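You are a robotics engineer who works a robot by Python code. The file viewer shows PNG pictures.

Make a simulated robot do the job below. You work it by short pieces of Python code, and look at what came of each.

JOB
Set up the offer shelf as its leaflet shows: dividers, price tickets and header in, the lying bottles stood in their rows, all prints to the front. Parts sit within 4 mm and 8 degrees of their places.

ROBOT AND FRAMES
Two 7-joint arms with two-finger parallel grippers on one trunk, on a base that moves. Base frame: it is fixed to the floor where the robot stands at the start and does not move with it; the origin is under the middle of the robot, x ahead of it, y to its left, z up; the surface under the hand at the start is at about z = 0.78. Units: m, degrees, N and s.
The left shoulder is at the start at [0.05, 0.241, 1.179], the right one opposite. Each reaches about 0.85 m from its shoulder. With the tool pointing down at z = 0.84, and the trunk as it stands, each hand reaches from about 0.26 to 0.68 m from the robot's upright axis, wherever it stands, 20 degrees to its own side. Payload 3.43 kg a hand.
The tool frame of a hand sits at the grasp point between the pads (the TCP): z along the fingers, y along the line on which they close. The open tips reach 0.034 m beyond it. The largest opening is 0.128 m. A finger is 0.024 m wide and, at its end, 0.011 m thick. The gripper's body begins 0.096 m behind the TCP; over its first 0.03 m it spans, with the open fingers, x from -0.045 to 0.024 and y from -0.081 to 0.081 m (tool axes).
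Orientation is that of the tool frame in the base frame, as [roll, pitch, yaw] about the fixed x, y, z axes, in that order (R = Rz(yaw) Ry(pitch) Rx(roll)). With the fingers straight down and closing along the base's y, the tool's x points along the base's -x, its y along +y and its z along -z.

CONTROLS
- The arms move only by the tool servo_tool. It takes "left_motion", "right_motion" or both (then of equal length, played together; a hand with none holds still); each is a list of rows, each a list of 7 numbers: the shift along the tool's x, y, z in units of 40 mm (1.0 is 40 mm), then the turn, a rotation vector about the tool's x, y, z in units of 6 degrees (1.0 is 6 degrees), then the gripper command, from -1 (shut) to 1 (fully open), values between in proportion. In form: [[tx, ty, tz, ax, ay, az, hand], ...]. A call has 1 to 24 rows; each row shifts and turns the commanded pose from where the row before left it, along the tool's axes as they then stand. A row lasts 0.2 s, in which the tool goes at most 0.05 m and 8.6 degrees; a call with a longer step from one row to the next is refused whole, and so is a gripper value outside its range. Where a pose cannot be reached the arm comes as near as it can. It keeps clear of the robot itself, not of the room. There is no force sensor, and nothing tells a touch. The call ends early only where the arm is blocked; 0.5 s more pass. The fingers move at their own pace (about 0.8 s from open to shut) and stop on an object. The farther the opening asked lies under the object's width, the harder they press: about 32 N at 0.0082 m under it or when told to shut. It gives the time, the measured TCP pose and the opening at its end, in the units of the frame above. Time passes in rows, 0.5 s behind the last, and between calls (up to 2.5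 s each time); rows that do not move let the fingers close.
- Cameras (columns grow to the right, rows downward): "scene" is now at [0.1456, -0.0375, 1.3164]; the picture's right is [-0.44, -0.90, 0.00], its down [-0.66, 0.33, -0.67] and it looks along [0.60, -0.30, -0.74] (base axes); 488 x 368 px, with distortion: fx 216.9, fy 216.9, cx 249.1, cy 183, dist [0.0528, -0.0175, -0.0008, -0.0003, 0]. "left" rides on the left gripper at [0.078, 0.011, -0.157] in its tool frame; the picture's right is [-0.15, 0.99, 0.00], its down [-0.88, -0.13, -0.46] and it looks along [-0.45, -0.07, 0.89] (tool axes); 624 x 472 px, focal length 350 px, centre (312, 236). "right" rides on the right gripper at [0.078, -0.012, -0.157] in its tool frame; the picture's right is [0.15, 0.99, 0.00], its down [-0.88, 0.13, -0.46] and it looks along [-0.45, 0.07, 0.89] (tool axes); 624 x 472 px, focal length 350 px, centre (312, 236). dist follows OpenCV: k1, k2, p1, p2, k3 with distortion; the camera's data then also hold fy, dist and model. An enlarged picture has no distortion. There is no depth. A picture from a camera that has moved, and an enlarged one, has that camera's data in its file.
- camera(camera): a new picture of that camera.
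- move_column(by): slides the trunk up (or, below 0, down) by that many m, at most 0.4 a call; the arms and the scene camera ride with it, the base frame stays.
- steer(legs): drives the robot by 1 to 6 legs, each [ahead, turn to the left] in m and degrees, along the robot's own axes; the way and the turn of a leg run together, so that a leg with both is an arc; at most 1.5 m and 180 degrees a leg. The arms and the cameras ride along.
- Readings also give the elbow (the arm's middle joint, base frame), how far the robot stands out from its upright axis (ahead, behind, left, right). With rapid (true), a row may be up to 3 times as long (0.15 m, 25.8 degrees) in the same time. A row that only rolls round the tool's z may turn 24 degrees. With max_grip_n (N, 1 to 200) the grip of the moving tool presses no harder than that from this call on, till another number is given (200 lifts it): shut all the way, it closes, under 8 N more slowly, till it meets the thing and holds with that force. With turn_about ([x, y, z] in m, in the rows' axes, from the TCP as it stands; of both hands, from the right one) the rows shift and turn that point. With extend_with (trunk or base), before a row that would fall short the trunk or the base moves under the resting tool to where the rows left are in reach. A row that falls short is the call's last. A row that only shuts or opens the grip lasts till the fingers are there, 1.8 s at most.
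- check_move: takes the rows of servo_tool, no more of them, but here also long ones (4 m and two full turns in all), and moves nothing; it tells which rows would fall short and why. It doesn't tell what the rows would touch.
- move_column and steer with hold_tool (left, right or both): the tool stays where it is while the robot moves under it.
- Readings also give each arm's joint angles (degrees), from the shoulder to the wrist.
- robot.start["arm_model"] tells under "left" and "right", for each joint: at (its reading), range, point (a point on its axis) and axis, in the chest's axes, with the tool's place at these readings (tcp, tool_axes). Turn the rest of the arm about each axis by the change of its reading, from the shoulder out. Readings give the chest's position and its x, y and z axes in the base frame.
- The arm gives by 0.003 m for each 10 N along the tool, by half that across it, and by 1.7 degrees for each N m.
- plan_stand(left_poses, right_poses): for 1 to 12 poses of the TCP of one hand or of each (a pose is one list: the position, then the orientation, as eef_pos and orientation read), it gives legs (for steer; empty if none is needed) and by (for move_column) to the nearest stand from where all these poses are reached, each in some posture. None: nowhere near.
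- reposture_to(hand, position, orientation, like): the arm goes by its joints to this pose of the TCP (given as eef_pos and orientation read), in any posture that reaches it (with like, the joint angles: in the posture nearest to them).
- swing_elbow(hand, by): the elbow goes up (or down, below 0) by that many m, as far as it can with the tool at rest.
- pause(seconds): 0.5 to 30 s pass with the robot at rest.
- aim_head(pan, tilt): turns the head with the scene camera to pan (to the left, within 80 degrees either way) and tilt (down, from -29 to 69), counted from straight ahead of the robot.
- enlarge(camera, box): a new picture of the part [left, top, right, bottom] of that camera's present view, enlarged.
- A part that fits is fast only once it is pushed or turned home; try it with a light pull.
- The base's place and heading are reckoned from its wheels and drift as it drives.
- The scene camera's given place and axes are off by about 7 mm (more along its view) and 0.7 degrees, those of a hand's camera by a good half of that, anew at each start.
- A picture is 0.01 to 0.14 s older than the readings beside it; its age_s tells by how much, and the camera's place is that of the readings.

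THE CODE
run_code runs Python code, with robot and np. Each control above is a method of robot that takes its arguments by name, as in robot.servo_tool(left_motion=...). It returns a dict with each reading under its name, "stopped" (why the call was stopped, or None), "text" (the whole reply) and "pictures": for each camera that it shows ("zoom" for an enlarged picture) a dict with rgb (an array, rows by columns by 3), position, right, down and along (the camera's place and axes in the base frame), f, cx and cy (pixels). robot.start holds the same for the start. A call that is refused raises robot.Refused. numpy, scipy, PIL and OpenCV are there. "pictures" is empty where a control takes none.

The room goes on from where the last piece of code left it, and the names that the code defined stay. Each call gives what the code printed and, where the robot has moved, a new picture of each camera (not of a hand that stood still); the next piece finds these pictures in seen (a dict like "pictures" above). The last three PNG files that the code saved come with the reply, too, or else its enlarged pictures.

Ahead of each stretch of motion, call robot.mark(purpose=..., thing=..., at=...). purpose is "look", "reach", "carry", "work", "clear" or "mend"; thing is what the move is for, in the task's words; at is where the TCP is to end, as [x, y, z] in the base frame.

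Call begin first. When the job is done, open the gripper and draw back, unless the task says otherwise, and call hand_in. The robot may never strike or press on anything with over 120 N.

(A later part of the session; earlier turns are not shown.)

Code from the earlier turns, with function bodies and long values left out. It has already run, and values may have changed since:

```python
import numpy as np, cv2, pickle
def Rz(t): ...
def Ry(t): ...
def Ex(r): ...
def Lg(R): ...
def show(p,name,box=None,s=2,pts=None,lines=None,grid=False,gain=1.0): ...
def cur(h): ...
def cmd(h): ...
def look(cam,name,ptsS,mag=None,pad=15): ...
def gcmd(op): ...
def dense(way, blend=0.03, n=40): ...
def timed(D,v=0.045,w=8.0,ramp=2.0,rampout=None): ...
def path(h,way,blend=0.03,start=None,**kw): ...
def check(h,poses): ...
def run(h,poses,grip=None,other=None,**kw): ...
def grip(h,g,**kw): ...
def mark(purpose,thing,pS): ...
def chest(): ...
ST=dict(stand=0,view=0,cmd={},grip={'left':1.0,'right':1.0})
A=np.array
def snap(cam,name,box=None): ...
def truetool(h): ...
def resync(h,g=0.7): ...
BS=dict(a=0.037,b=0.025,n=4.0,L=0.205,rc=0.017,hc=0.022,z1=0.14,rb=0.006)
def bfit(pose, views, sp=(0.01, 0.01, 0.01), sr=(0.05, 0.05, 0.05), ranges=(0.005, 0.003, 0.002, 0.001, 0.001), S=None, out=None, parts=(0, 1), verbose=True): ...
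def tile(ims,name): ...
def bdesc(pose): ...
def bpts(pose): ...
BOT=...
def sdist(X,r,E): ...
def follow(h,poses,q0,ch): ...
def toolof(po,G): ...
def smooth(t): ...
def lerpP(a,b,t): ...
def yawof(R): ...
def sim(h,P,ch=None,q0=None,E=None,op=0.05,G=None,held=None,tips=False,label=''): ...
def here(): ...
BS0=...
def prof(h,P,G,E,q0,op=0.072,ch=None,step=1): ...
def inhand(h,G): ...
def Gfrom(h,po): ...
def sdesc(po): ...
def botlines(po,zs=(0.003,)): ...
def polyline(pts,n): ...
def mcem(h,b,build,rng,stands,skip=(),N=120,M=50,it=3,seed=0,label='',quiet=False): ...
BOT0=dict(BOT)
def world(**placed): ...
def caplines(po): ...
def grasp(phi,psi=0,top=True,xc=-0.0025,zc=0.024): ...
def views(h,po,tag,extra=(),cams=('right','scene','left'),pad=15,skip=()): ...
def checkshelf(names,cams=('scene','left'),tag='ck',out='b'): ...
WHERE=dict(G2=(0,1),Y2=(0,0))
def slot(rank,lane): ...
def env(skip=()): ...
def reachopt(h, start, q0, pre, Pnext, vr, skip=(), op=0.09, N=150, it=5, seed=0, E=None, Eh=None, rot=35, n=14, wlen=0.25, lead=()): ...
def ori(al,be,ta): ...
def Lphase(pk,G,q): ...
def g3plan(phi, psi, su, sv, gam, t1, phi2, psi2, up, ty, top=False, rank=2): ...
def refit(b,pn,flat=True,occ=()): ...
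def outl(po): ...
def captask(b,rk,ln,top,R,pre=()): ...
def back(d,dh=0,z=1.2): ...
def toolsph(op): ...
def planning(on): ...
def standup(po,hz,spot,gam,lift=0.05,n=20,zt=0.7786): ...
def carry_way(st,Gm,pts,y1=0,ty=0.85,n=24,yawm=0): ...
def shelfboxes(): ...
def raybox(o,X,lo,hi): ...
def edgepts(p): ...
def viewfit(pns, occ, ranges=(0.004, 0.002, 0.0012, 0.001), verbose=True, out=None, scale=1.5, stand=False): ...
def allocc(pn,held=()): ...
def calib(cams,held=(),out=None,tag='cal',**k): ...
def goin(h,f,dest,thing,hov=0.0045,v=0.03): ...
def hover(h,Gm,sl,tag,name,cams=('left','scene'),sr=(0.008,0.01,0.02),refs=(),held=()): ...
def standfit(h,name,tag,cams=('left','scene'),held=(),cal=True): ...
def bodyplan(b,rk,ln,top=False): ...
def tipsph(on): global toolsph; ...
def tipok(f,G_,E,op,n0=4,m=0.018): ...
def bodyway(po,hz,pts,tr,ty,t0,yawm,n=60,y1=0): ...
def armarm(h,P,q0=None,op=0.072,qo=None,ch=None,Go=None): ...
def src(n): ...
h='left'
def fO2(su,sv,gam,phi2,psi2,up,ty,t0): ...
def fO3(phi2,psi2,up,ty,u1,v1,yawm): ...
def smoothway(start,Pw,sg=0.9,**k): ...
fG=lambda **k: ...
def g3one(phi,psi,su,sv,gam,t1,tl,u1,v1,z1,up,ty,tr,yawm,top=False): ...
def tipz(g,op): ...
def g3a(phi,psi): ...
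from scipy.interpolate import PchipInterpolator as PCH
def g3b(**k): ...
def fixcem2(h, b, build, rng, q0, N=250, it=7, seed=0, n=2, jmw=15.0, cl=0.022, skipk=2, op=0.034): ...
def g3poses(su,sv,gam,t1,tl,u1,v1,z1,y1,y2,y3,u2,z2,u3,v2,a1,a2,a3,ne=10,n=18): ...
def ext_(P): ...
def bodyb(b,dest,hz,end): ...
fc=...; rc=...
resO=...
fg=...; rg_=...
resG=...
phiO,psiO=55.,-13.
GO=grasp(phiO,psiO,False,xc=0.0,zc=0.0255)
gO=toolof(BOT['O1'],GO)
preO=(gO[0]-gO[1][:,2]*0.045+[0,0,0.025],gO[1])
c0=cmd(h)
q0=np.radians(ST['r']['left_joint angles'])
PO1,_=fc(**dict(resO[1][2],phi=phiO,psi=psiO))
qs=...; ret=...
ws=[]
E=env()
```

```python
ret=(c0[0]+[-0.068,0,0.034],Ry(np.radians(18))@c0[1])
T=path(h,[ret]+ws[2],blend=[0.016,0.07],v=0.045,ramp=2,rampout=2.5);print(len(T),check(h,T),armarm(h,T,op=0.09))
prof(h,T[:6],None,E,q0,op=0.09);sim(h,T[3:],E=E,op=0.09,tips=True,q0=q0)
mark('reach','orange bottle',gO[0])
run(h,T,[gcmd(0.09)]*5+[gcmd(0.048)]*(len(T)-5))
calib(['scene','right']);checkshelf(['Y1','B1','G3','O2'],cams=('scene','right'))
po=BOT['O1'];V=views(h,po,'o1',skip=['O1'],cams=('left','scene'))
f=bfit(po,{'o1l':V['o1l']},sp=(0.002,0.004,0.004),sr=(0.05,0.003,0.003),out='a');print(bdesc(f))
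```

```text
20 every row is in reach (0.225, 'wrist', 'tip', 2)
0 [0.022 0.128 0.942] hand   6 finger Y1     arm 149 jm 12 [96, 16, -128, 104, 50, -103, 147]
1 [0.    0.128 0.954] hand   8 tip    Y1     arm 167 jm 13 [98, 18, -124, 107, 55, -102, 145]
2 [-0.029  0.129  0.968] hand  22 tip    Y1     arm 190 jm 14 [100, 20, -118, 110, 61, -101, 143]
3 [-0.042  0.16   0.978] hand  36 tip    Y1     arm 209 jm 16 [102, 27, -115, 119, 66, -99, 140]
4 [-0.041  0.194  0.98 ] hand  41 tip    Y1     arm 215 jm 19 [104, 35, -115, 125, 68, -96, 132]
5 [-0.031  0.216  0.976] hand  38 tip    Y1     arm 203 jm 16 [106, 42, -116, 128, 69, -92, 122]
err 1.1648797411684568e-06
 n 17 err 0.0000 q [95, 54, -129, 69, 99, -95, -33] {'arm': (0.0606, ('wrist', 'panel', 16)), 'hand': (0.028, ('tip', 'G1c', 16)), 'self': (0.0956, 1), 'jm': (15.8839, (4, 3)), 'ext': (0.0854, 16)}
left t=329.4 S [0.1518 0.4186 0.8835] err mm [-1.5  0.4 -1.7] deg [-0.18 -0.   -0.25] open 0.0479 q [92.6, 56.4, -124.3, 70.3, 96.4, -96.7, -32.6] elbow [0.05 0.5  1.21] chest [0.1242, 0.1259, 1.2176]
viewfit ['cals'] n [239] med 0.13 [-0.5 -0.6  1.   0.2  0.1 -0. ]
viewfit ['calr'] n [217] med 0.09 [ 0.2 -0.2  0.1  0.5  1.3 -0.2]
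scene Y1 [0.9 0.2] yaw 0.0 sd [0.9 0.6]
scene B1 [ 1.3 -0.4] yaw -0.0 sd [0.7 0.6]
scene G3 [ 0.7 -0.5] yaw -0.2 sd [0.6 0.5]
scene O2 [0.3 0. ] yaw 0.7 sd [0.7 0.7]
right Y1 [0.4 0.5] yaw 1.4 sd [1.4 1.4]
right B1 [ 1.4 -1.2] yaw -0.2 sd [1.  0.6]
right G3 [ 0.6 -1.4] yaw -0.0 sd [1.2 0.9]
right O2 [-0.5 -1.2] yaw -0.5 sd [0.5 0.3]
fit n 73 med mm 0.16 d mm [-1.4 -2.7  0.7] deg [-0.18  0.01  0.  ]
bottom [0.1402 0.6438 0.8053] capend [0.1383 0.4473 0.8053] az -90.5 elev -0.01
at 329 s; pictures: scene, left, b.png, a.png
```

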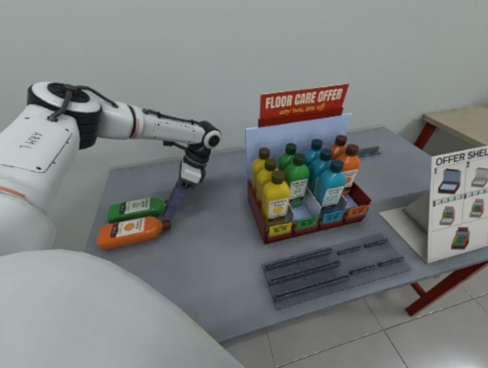

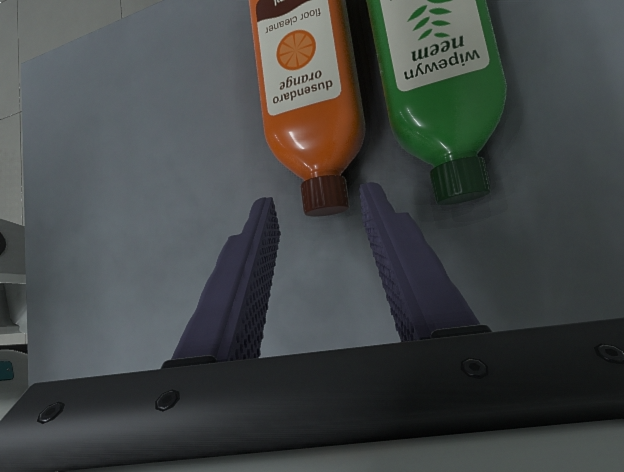

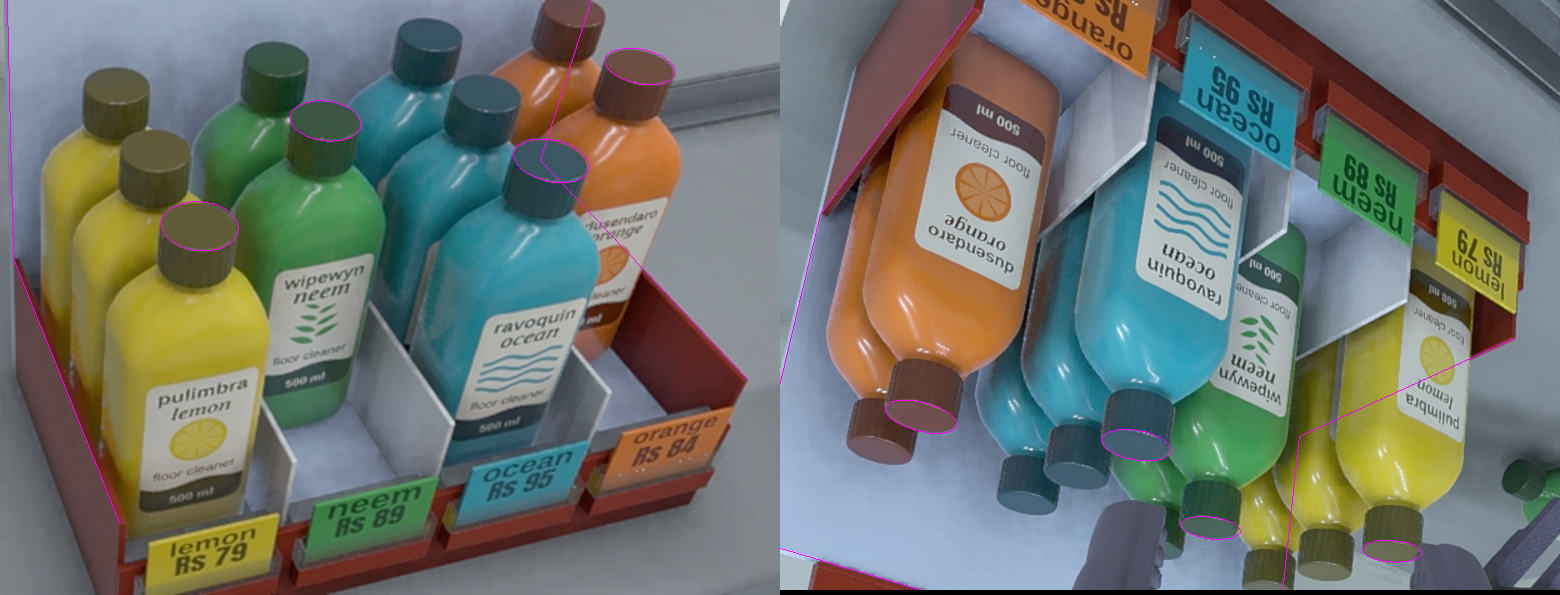

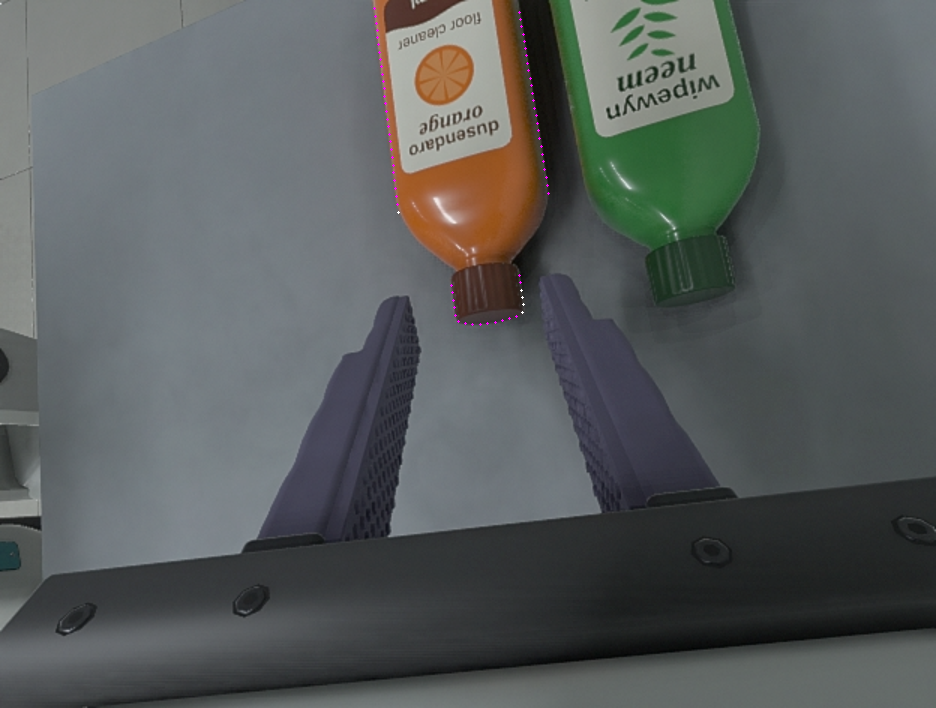

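```python
BOT0['O1']=f;world();gO=toolof(f,GO);resync(h,1.0)
T=path(h,[(gO[0]-gO[1][:,2]*0.028+[0,0,0.002],gO[1]),(gO[0]+[0,0,0.0005],gO[1])],blend=0.01,v=0.018,ramp=1.5,rampout=2.5);print(len(T));sim(h,T,E=env(['O1']),op=0.048,tips=True)
run(h,T,gcmd(0.048))
V=views(h,f,'o1b',skip=['O1'],cams=('left',))
f=bfit(f,V,sp=(0.002,0.003,0.003),sr=(0.02,0.003,0.003),ranges=(0.003,0.002,0.001,0.001),out='a');print(bdesc(f))
g2=toolof(f,GO);x,R=truetool(h);d=g2[0]-x;print('to go tool',(R.T@d*1000).round(1),np.degrees(Lg(R.T@g2[1])).round(1))
snap('left','gz',[220,90,420,270]);show('gz','b',s=1.3,gain=2,lines=caplines(f))
```

```text
6
 n 6 err 0.0000 q [86, 57, -126, 70, 96, -89, -32] {'arm': (0.0636, ('wrist', 'panel', 0)), 'hand': (0.0074, ('tip', 'table', 5)), 'self': (0.3393, 5), 'jm': (18.7582, (6, 0)), 'ext': (0.0863, 2)}
left t=330.9 S [0.1437 0.4419 0.8256] err mm [ 0.7 -1.5 -0.5] deg [-0.17  0.08  0.43] open 0.0479 q [83.6, 56.8, -122.6, 68.5, 94.6, -89.9, -32.1] elbow [0.05 0.51 1.19] chest [0.1223, 0.1263, 1.2208]
fit n 79 med mm 0.11 d mm [ 0.7 -0.3 -2.3] deg [-0.22  0.   -0.  ]
bottom [0.1395 0.6461 0.8046] capend [0.1384 0.4496 0.8045] az -90.3 elev -0.01
to go tool [ 2.7 -0.4  2.9] [-0.2  0.2  0.1]
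at 331 s; pictures: scene, left, a.png, b.png
```

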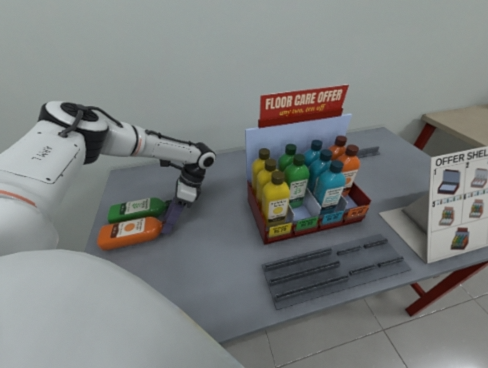

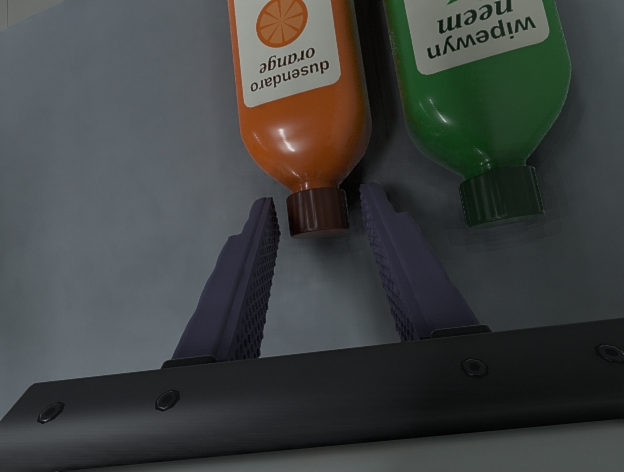

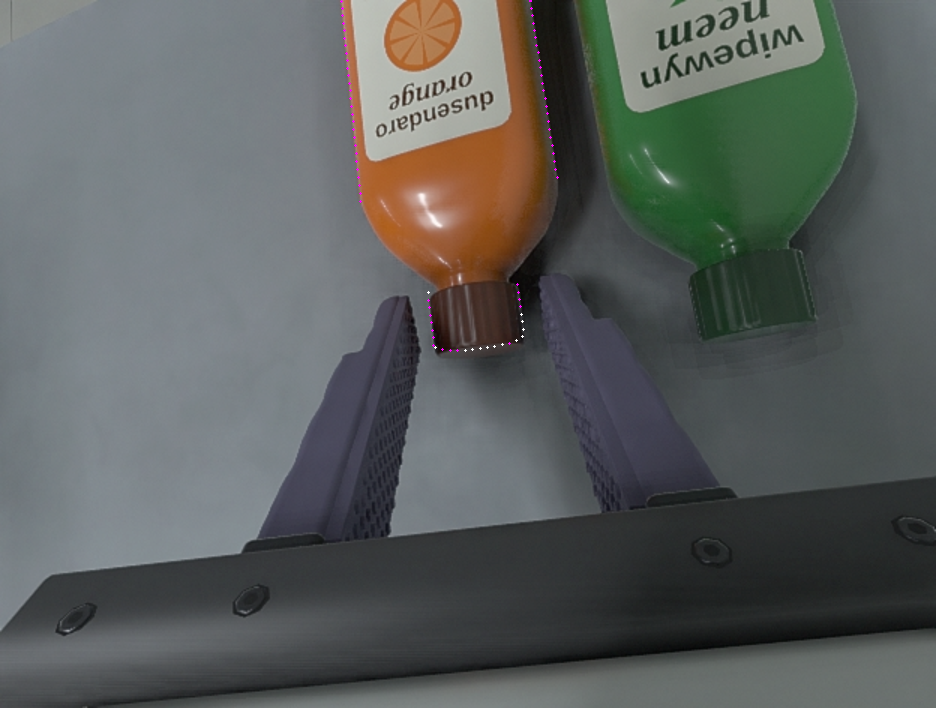

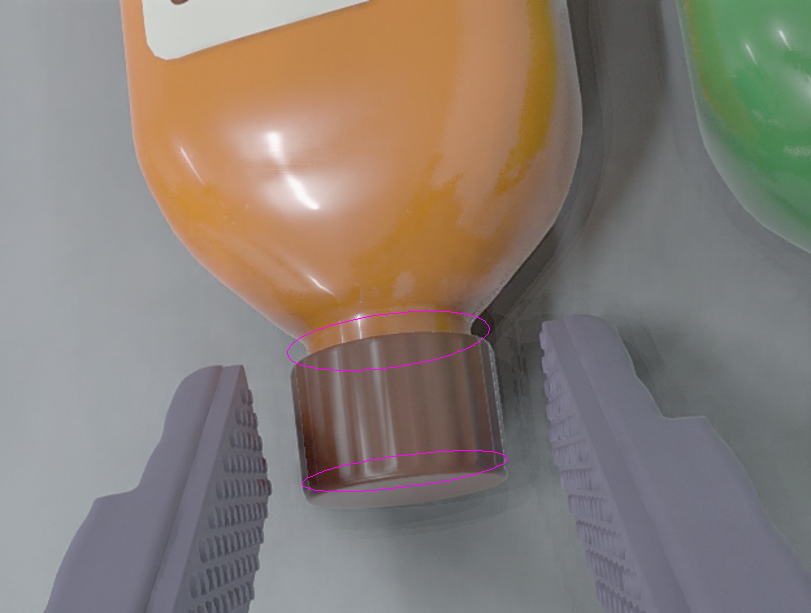

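```python
f=(f[0]+f[1][:,2]*0.003,f[1]);g2=toolof(f,GO);d=g2[0]-x;print('to go tool',(R.T@d*1000).round(1))
show('gz','a',s=1.1,gain=2,lines=caplines(f))
Gm=Gfrom(h,f)
grip(h,-1)
f=inhand(h,Gm);snap('left','gz',[220,90,420,270]);show('gz','b',s=1.3,gain=2,lines=caplines(f));print(bdesc(f))
```

```text
to go tool [ 0.2 -0.4  1.2]
left t=332.0 S [0.1435 0.4419 0.8257] err mm [ 0.6 -1.4 -0.4] deg [-0.17  0.08  0.53] open 0.0326 q [83.6, 56.8, -122.6, 68.5, 94.7, -89.9, -32.1] elbow [0.05 0.51 1.19] chest [0.1223, 0.1262, 1.2208]
bottom [0.139  0.6432 0.8047] capend [0.1382 0.4467 0.8046] az -90.2 elev -0.01
at 332 s; pictures: scene, left, a.png, b.png
```

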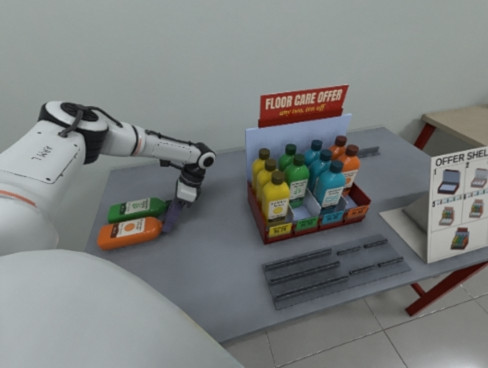

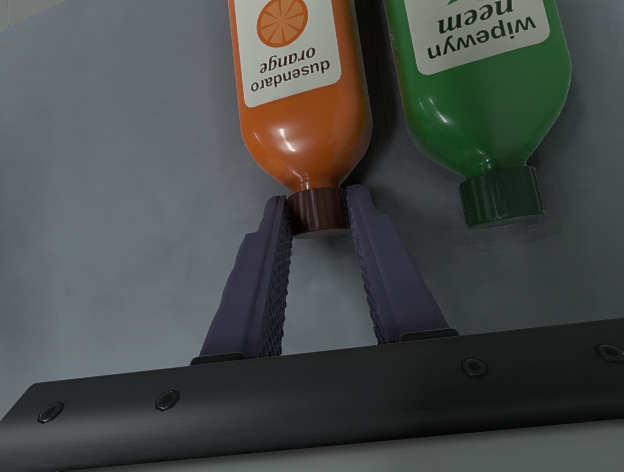

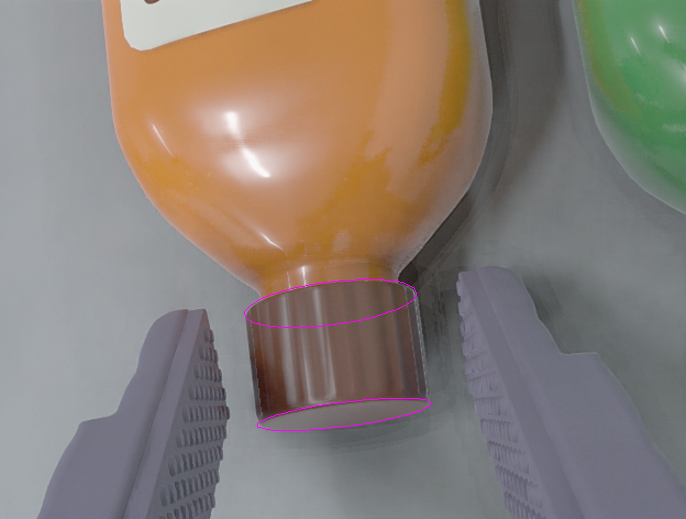

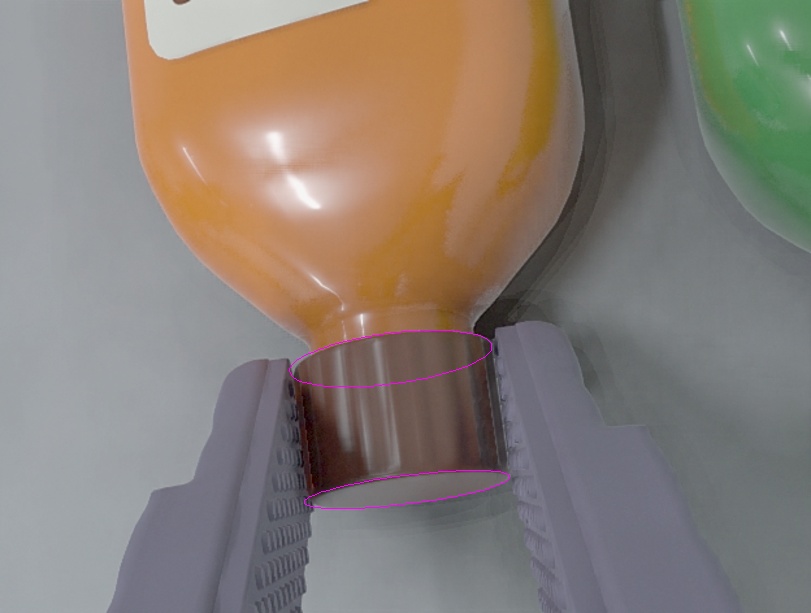

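```python
BOT0['O1']=f;world();resync(h,1.0);q0=np.radians(ST['r']['left_joint angles'])
def capb(b,dest,uend,dvm=0.0):
    def way(su,sv,gam,tl,u1,v1,z1,y1,y2,y3,u2,z2,u3,v2,a1,a2,a3,tg,ne=8,n=20):
        po=BOT[b];x,R=po;e0=x+R[:,0]*BS['b'];e1=A([su,sv,e0[2]]);Bs=[]
        for t in np.linspace(0,1,ne+1)[1:]:
            s=smooth(t*0.8)/smooth(0.8);R2=Rz(np.radians(gam*smooth((t-tg)/(1.25-tg))/smooth((1-tg)/(1.25-tg))))@R@Ry(-np.radians(90-tl)*t);Bs.append((e0+(e1-e0)*s-R2[:,0]*BS['b'],R2))
        bp=Bs[-1];cm=A([0,0,0.186]);c0=bp[0]+bp[1]@cm;y0=yawof(R@Ry(-np.pi/2))+gam;d=dest[0]
        pts=A([c0,[c0[0]+(u1-c0[0])*0.25,c0[1]+(v1-c0[1])*0.25,0.186+0.835],[u1,v1,z1+0.186],[u2,v2,z2+0.186],[u3,d[1]+dvm,1.103],[(u3+uend)/2,d[1]+dvm*0.5,1.1],[uend,d[1],1.097]])
        L=np.r_[0,np.cumsum(np.linalg.norm(np.diff(pts,axis=0),axis=1))];L/=L[-1];Y=PCH(L[[0,2,3,4,6]],[y0,y1,y2,y3,0]);Tl=PCH(L[[0,2,3,4,6]],[tl,a1,a2,a3,0])
        for p,f in polyline(pts,n):
            R2=Rz(np.radians(Y(f)))@Ry(np.radians(Tl(f)));Bs.append((p-R2@cm,R2))
        return Bs
    def f_(**k):
        Bs=way(**k);return [cmd(h)]+[toolof(x,Gm) for x in Bs]+[toolof(dest,Gm)],[None]+Bs+[None]
    return f_,way
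sl=slot(2,3);fo,wayo=capb('O1',sl,sl[0][0]-0.012,-0.008)
Ro=dict(su=(0.05,0.135),sv=(0.42,0.6),gam=(-20,30),tl=(8,17),tg=(0.2,0.6),u1=(0.0,0.12),v1=(0.29,0.38),z1=(0.85,0.93),y1=(-100,-30),y2=(-80,0),y3=(-20,5),u2=(-0.07,-0.03),z2=(0.88,0.93),u3=(-0.06,-0.035),v2=(0.17,0.26),a1=(0,15),a2=(0,12),a3=(0,6))
rs=[]
for sd in range(3): rs+=fixcem2(h,'O1',fo,Ro,q0,seed=sd,n=1,it=8,jmw=10,skipk=5)[:1]
r=max(rs,key=lambda r:r[0]);P,B=fo(**r[2]);prof(h,P,Gm,env(['O1']),q0,op=0.034);print(check(h,P[1:]),armarm(h,P,op=0.034))
```

```text
O1 1.06 [1.23 3.03 2.54 2.23 3.69 1.72] rows 29 {'su': 0.083, 'sv': 0.453, 'gam': 0.962, 'tl': 15.584, 'tg': 0.422, 'u1': 0.004, 'v1': 0.302, 'z1': 0.864, 'y1': -94.961, 'y2': -78.9, 'y3': -14.703, 'u2': -0.043, 'z2': 0.93, 'u3': -0.054, 'v2': 0.171, 'a1': 8.599, 'a2': 11.494, 'a3': 3.616} [92, -10, -115, 42, 54, -80, 101]
O1 1.06 [1.29 3.03 2.75 2.23 3.69 1.64] rows 28 {'su': 0.05, 'sv': 0.42, 'gam': -6.127, 'tl': 17.0, 'tg': 0.516, 'u1': 0.025, 'v1': 0.356, 'z1': 0.855, 'y1': -99.728, 'y2': -80.0, 'y3': -14.816, 'u2': -0.042, 'z2': 0.927, 'u3': -0.042, 'v2': 0.174, 'a1': 12.314, 'a2': 11.987, 'a3': 6.0} [92, -10, -115, 42, 54, -79, 101]
O1 1.06 [1.32 3.03 2.6  2.23 3.69 1.48] rows 29 {'su': 0.09, 'sv': 0.42, 'gam': 16.188, 'tl': 16.806, 'tg': 0.228, 'u1': 0.064, 'v1': 0.301, 'z1': 0.93, 'y1': -88.027, 'y2': -77.776, 'y3': -15.039, 'u2': -0.038, 'z2': 0.928, 'u3': -0.051, 'v2': 0.174, 'a1': 5.032, 'a2': 12.0, 'a3': 3.071} [92, -10, -113, 42, 52, -80, 101]
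0 [0.144 0.442 0.826] hand   9 tip    table  held   1 table  tilt 90 arm  87 jm 24 [83, 57, -123, 68, 95, -90, -32]
1 [0.141 0.445 0.857] hand  34 tip    G1     held   2 table  tilt 81 arm 120 jm 26 [90, 67, -121, 79, 94, -88, -33]
2 [0.133 0.441 0.886] hand  51 tip    G1     held   3 table  tilt 72 arm 154 jm 27 [96, 76, -118, 87, 94, -88, -35]
3 [0.122 0.432 0.913] hand  79 tip    G1     held   4 table  tilt 63 arm 191 jm 28 [100, 84, -115, 94, 96, -87, -37]
4 [0.109 0.421 0.936] hand 109 tip    G1     held   5 table  tilt 54 arm 227 jm 30 [103, 90, -113, 100, 98, -85, -38]
5 [0.094 0.411 0.956] hand 138 tip    table  held   5 table  tilt 44 arm 261 jm 32 [105, 97, -111, 105, 102, -83, -41]
6 [0.077 0.403 0.971] hand 153 tip    table  held   4 table  tilt 35 arm 291 jm 35 [107, 103, -110, 109, 106, -79, -46]
7 [0.063 0.4   0.981] hand 165 tip    table  held   3 table  tilt 26 arm 309 jm 33 [108, 109, -110, 111, 111, -76, -54]
8 [0.054 0.405 0.986] hand 172 tip    table  held   2 table  tilt 17 arm 292 jm 33 [110, 114, -112, 110, 117, -74, -64]
9 [0.051 0.4   1.019] hand 202 tip    Y1     held  34 table  tilt 15 arm 318 jm 33 [112, 114, -108, 110, 120, -78, -64]
10 [0.044 0.389 1.047] hand 196 tip    Y1     held  62 table  tilt 13 arm 332 jm 33 [113, 113, -105, 111, 123, -80, -61]
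11 [0.03  0.364 1.064] hand 177 tip    Y1     held  79 table  tilt 12 arm 335 jm 29 [114, 111, -104, 115, 123, -78, -56]
12 [0.018 0.334 1.076] hand 156 tip    Y1     held  91 table  tilt 12 arm 327 jm 26 [114, 107, -103, 118, 122, -74, -49]
13 [0.007 0.304 1.088] hand 135 tip    Y1c    held 103 table  tilt 12 arm 312 jm 22 [114, 104, -102, 122, 120, -70, -40]
14 [-0.006  0.274  1.1  ] hand 116 tip    Y1c    held  89 Y1     tilt 12 arm 298 jm 19 [114, 100, -101, 125, 117, -65, -29]
15 [-0.018  0.244  1.112] hand 105 tip    Y1c    held  65 Y1     tilt 12 arm 289 jm 16 [115, 95, -100, 128, 112, -61, -16]
16 [-0.031  0.214  1.124] hand  99 tip    Y1c    held  48 Y1     tilt 12 arm 285 jm 14 [115, 89, -99, 130, 105, -59, -2]
17 [-0.04   0.183  1.132] hand  99 tip    Y1c    held  37 Y1     tilt 12 arm 282 jm 13 [116, 82, -99, 131, 98, -57, 12]
18 [-0.042  0.149  1.131] hand  95 tip    Y1c    held  33 Y1     tilt 12 arm 274 jm 14 [115, 74, -100, 130, 89, -55, 26]
19 [-0.044  0.115  1.13 ] hand  95 tip    Y1c    held  33 tray   tilt 11 arm 274 jm 16 [115, 66, -101, 128, 80, -56, 42]
20 [-0.047  0.08   1.128] hand 102 tip    Y1c    held  33 tray   tilt 11 arm 276 jm 19 [114, 56, -102, 125, 72, -59, 57]
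21 [-0.049  0.045  1.127] hand 114 tip    B1c    held  34 tray   tilt 10 arm 271 jm 23 [113, 47, -102, 121, 66, -64, 70]
22 [-0.052  0.01   1.126] hand 100 tip    B1c    held  34 tray   tilt 10 arm 274 jm 30 [112, 36, -103, 114, 62, -69, 81]
23 [-0.054 -0.025  1.124] hand  94 tip    B1c    held  34 tray   tilt  9 arm 271 jm 39 [111, 26, -103, 105, 61, -74, 89]
24 [-0.056 -0.061  1.123] hand  95 tip    B1c    held  34 tray   tilt  8 arm 261 jm 36 [110, 16, -103, 93, 61, -79, 94]
25 [-0.058 -0.098  1.121] hand 100 tip    B1c    held  33 tray   tilt  7 arm 266 jm 29 [108, 6, -104, 79, 61, -82, 96]
26 [-0.052 -0.125  1.12 ] hand 101 tip    leaf4  held  27 tray   tilt  6 arm 260 jm 20 [106, -3, -105, 63, 61, -84, 95]
27 [-0.02  -0.123  1.116] hand  89 tip    B1c    held  16 tray   tilt  3 arm 253 jm 17 [104, -6, -107, 56, 60, -85, 96]
28 [ 0.013 -0.122  1.112] hand  81 tip    B1c    held  13 B1     tilt  0 arm 242 jm 14 [102, -9, -110, 45, 58, -85, 96]
29 [ 0.025 -0.122  1.021] hand  24 finger B1c    held -64 tray   tilt  0 arm 186 jm 13 [92, -10, -115, 43, 54, -79, 101]
err 3.832154661868395e-05
every row is in reach (0.06, 'body', 'tip', 26)
at 332 s; pictures: scene
```

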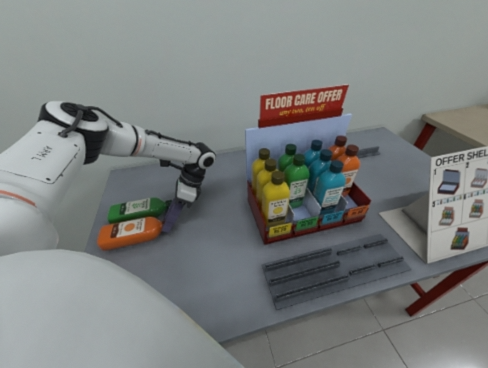

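```python
po_=r[2];Bs=wayo(**po_,ne=32,n=60);Pa=[toolof(b,Gm) for b in Bs[:32]]
T=timed(dense([cmd(h)]+Pa,0,n=3),v=0.032,w=7,ramp=2.5,rampout=2);print(len(T),check(h,T))
E=env(['O1']);k=[i for i,n in enumerate(E[0]) if n.startswith('G1')];print('to G1',min(sdist(BS0[:,:3]@b[1].T+b[0],BS0[:,3],E)[:,k].min() for b in Bs[:32]))
ST['inhand']=['O1']
mark('carry','orange bottle',toolof(sl,Gm)[0])
run(h,T,-1)
po=inhand(h,Gm);BOT['O1']=po;print(sdesc(po))
calib(['scene'],held=[po])
V=views(h,po,'o1c',skip=['O1'],cams=('left','scene'))
f=bfit(po,V,sp=(0.003,0.003,0.003),sr=(0.03,0.03,0.03),out='a');print(sdesc(f))
```

```text
13 every row is in reach
to G1 0.01932343470029395
left t=334.9 S [0.0546 0.405  0.9865] err mm [0.5 0.3 0.9] deg [-0.09 -0.01  0.  ] open 0.0326 q [108.8, 113.9, -111.2, 110.3, 117.9, -73.8, -64.3] elbow [-0.1   0.75  1.18] chest [0.1226, 0.1261, 1.2205]
bottom [0.0536 0.4437 0.7879] rot(u,v,z) deg [ 14.23  12.7  -95.57]
viewfit ['cals'] n [239] med 0.14 [-0.6 -0.5  1.   0.3  0.2 -0.2]
fit n 132 med mm 0.23 d mm [ 1.6 -0.4 -0. ] deg [-0.19 -0.33 -0.71]
bottom [0.0527 0.4417 0.7872] rot(u,v,z) deg [ 13.75  12.72 -96.27]
at 335 s; pictures: scene, left, a.png
```

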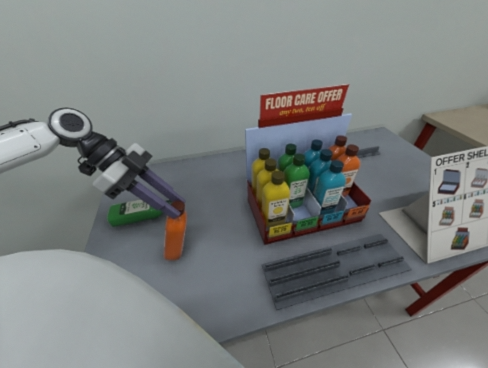

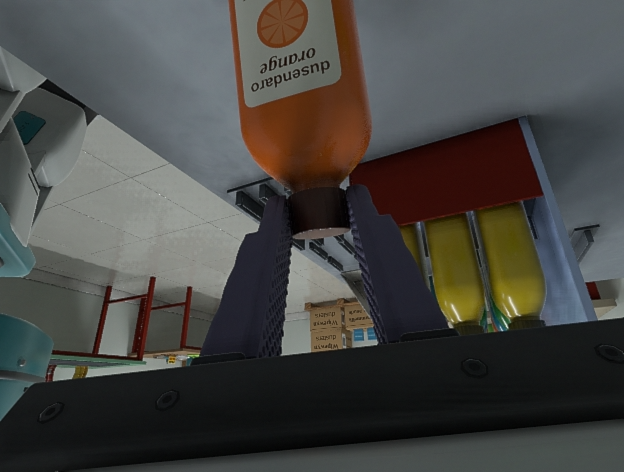

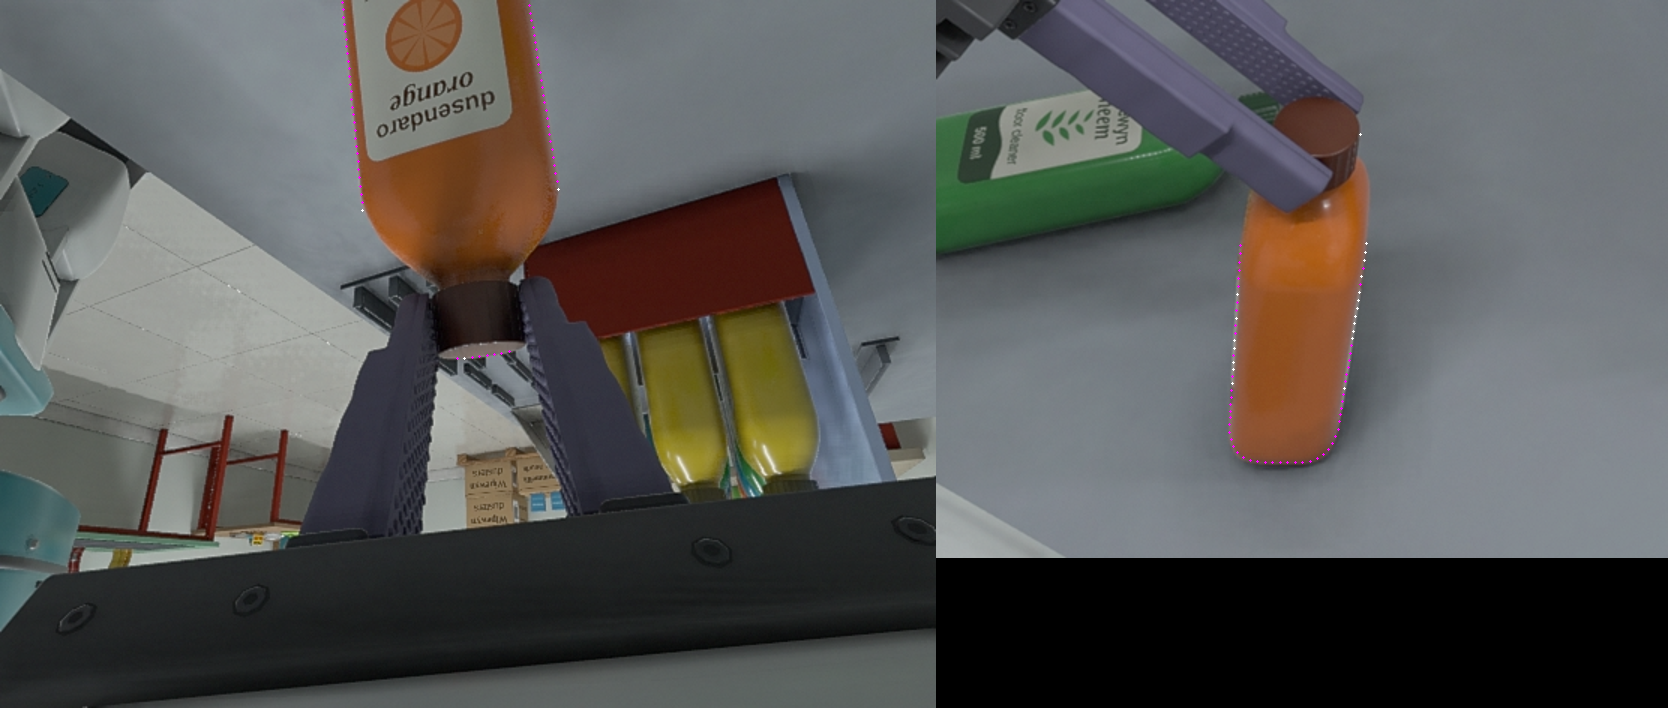

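```python
Gm=Gfrom(h,lerpP(po,f,0.5))
T=smoothway(cmd(h),[toolof(b,Gm) for b in Bs[33:]],sg=0.9,v=0.043,w=7.5,ramp=2.5,rampout=4.5);print(len(T),check(h,T),armarm(h,T,op=0.034))
q0=np.radians(ST['r']['left_joint angles']);prof(h,T[-9:],Gm,env(['O1']),follow(h,T[:-9],q0,chest())[0][-1],op=0.034)
assert len(T)<=24
run(h,T,-1);BOT['O1']=inhand(h,Gm)
f=hover(h,Gm,sl,'o1d','O1',cams=('left','scene','right'),sr=(0.015,0.02,0.025))
```

```text
22 every row is in reach (0.063, 'body', 'tip', 17)
0 [-0.053 -0.006  1.125] hand  96 tip    B1c    held  34 tray   tilt  9 arm 273 jm 34 [111, 32, -101, 110, 61, -73, 85]
1 [-0.055 -0.038  1.124] hand  95 tip    B1c    held  34 tray   tilt  9 arm 263 jm 38 [110, 23, -102, 101, 60, -77, 90]
2 [-0.057 -0.071  1.123] hand  95 tip    B1c    held  34 tray   tilt  8 arm 258 jm 34 [109, 13, -102, 90, 60, -81, 94]
3 [-0.059 -0.105  1.121] hand 102 tip    B1c    held  33 tray   tilt  7 arm 262 jm 26 [107, 3, -103, 75, 61, -83, 95]
4 [-0.045 -0.124  1.119] hand 101 tip    B1c    held  21 tray   tilt  5 arm 256 jm 19 [105, -4, -105, 62, 60, -85, 95]
5 [-0.02  -0.124  1.116] hand  89 tip    B1c    held  16 tray   tilt  3 arm 251 jm 17 [104, -6, -106, 55, 59, -86, 96]
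6 [-0.002 -0.123  1.114] hand  83 tip    B1c    held  15 tray   tilt  1 arm 247 jm 15 [102, -8, -108, 50, 58, -86, 96]
7 [ 0.009 -0.122  1.113] hand  82 tip    B1c    held  14 B1     tilt  0 arm 244 jm 14 [102, -9, -109, 46, 58, -86, 95]
8 [ 0.012 -0.122  1.112] hand  81 tip    B1c    held  13 B1     tilt  0 arm 242 jm 13 [101, -10, -109, 45, 58, -86, 95]
err 4.31599399996998e-06
left t=339.8 S [ 0.0087 -0.1207  1.1102] err mm [-3.5  1.6 -2.1] deg [ 0.32  0.17 -0.34] open 0.0326 q [100.5, -9.2, -107.2, 45.7, 55.7, -87.0, 94.9] elbow [-0.13  0.22  1.27] chest [0.1224, 0.1252, 1.2216]
no edges ['call']
viewfit ['cals'] n [118] med 0.08 [-0.3 -0.5  0.4  0.9 -0.3  0.7]
viewfit ['calr'] n [196] med 0.11 [ 0.2 -0.3  0.1  1.3  1.  -0. ]
  o1dl off [-13.8   1.5  88.7] cap [-13.5   0.7  88.7] n 62
  o1ds off [-15.7   2.2  89.3] cap [-15.9   1.1  89.3] n 27
  o1dr off [-17.2  -0.   89.5] cap [-16.6  -0.4  89.4] n 108
fit n 194 med mm 0.49 d mm [ 1.4 -1.2 -0.6] deg [-0.48  0.06 -0.95]
kin off [-16.1   2.6  89.2] [ 0.32  0.17 -0.34] 
 bottom [ 0.031  -0.1269  0.9082] rot(u,v,z) deg [-0.16  0.23 -1.29] off mm [-14.8   0.6  88.6] cap [-14.    1.1  88.6] sd [0.4 0.2 0.4]
at 340 s; pictures: scene, left, a.png
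```

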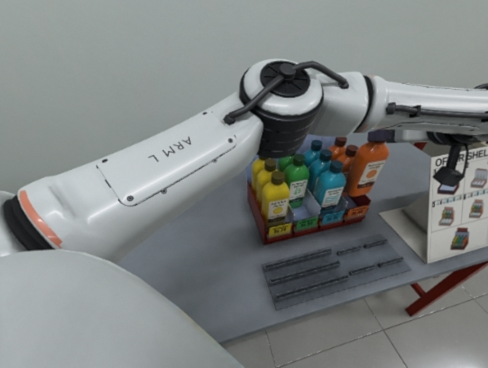

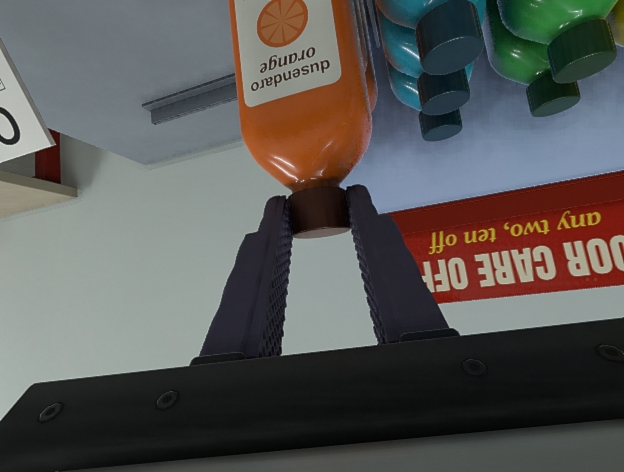

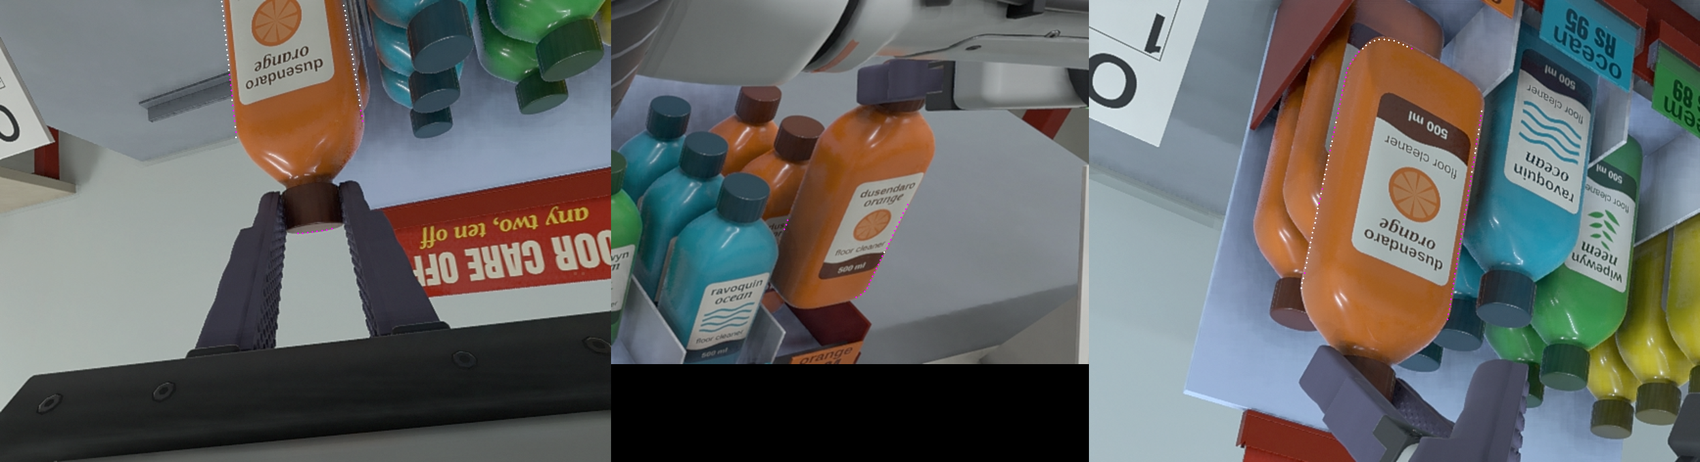

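```python
fm=(sl[0]+A([-0.0156,0.0011,0.0889]),Ex(np.radians([0.05,0.15,-0.8])));Gm=Gfrom(h,fm)
goin(h,fm,sl,'orange bottle',hov=0.0035)
f=hover(h,Gm,sl,'o1e','O1',cams=('left','scene','right'))
L=[l for k in((0,3),(1,3),(2,2)) for l in caplines(slot(*k))[:]]+caplines((sl[0]+[0,0,0.0035],sl[1]))+botlines((sl[0]+[0,0,0.0035],sl[1]),zs=(0.05,0.12))
look('right','rz',bpts(sl),pad=5);look('scene','sz',bpts(sl),pad=5);tile([show('rz',None,s=1.5,gain=1.4,lines=L),show('sz',None,s=1.8,gain=1.4,lines=L)],'b')
```

```text
left t=341.1 S [ 0.0248 -0.1228  1.0265] err mm [ 1.1 -0.9  1.8] deg [-0.09 -0.23  0.02] open 0.0326 q [92.1, -10.7, -112.1, 40.9, 52.4, -81.2, 99.5] elbow [-0.13  0.21  1.22] chest [0.1236, 0.1261, 1.2185]
viewfit ['call'] n [25] med 0.46 [0.4 0.1 0.2 0.  0.4 0.3]
viewfit ['cals'] n [94] med 0.09 [-0.4 -0.6  0.2  0.8 -0.3  0.9]
viewfit ['calr'] n [189] med 0.09 [ 0.3 -0.4  0.1  1.1  1.  -0.2]
  o1el off [ 4.8 -2.   4.7] cap [ 4.2 -1.8  4.7] n 54
  o1es n/a
  o1er off [ 0.7 -1.2  4.9] cap [-0.2 -0.7  4.8] n 46
fit n 98 med mm 0.37 d mm [ 0.6  0.5 -0.1] deg [-0.08 -0.05 -0.35]
kin off [ 1.8 -1.1  4.9] [-0.07 -0.21  0.01] 
 bottom [ 0.0482 -0.1283  0.8244] rot(u,v,z) deg [-0.16 -0.26 -0.34] off mm [ 2.4 -0.8  4.8] cap [ 1.5 -0.3  4.8] sd [0.6 0.2 0.6]
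at 341 s; pictures: scene, left, a.png, b.png
```

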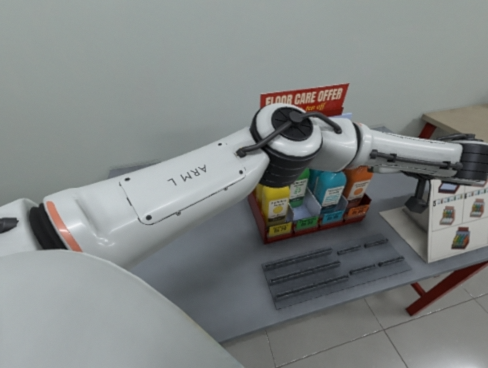

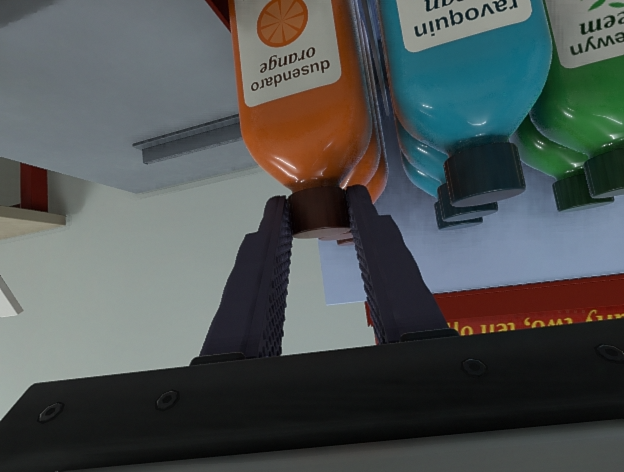

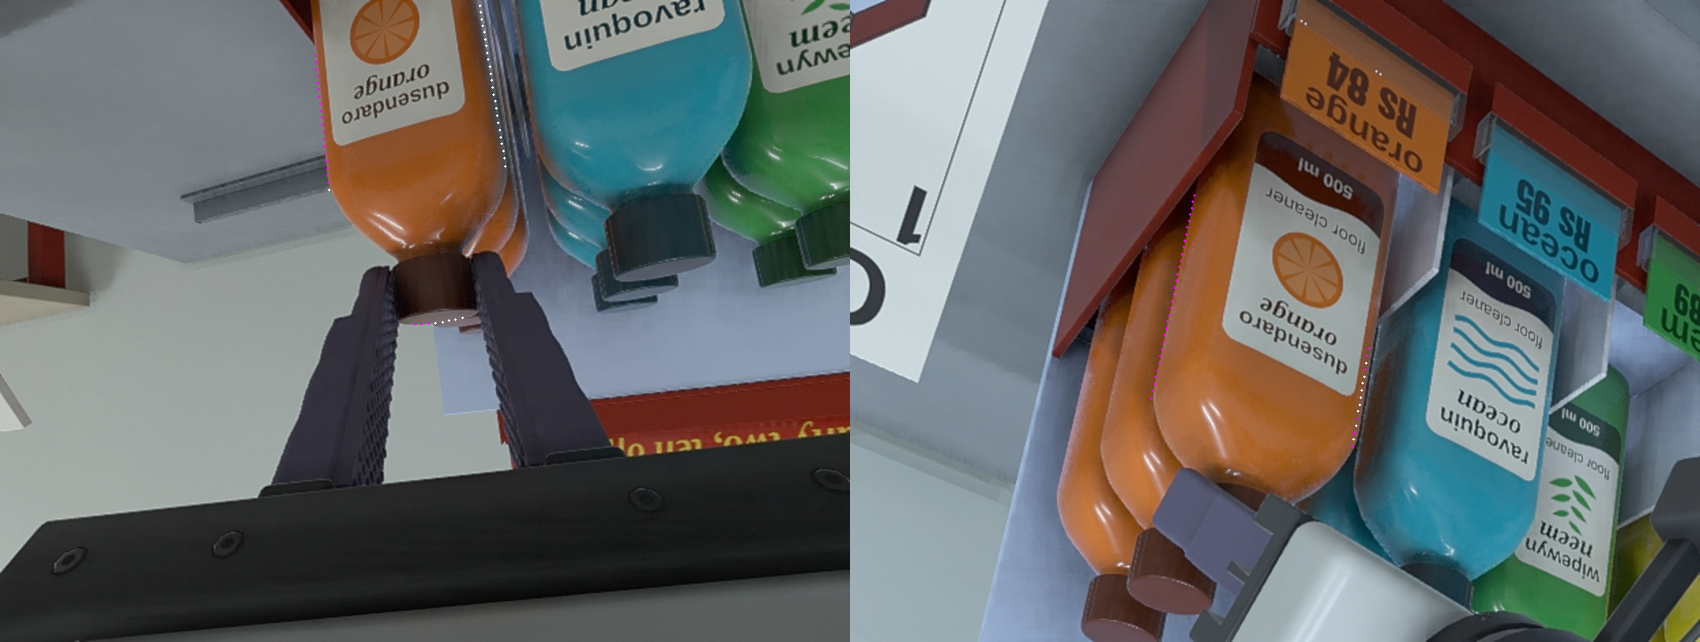

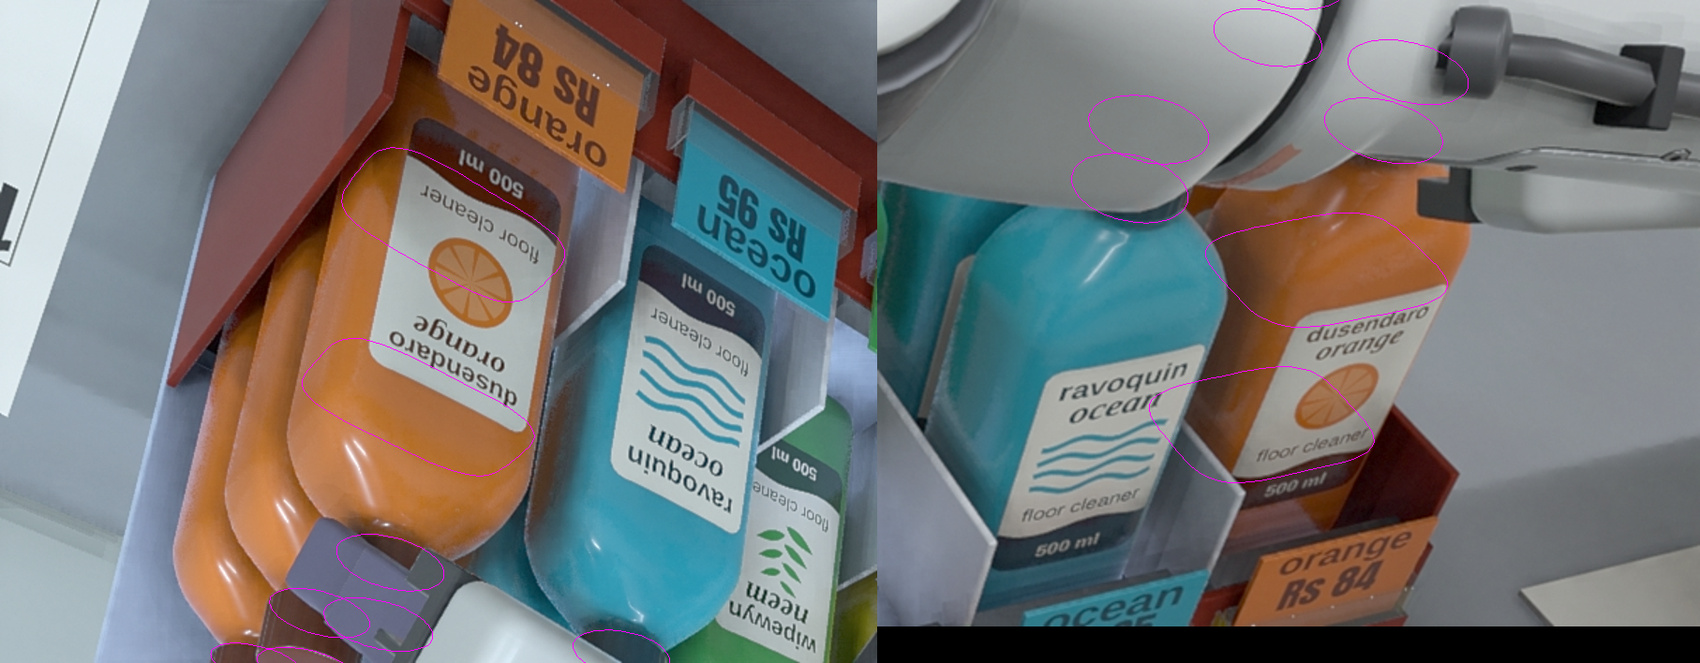

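```python
snap('left','lz',[230,100,560,350])
b1=(slot(2,2)[0]+[0.0014,-0.0004,0],np.eye(3));o1=(sl[0]+[0.0015,-0.0003,0.004],np.eye(3))
show('lz','b',s=2.2,gain=2.0,lines=caplines(b1)+caplines(o1)+caplines(slot(1,2)))
```

```text
at 341 s; pictures: b.png
```

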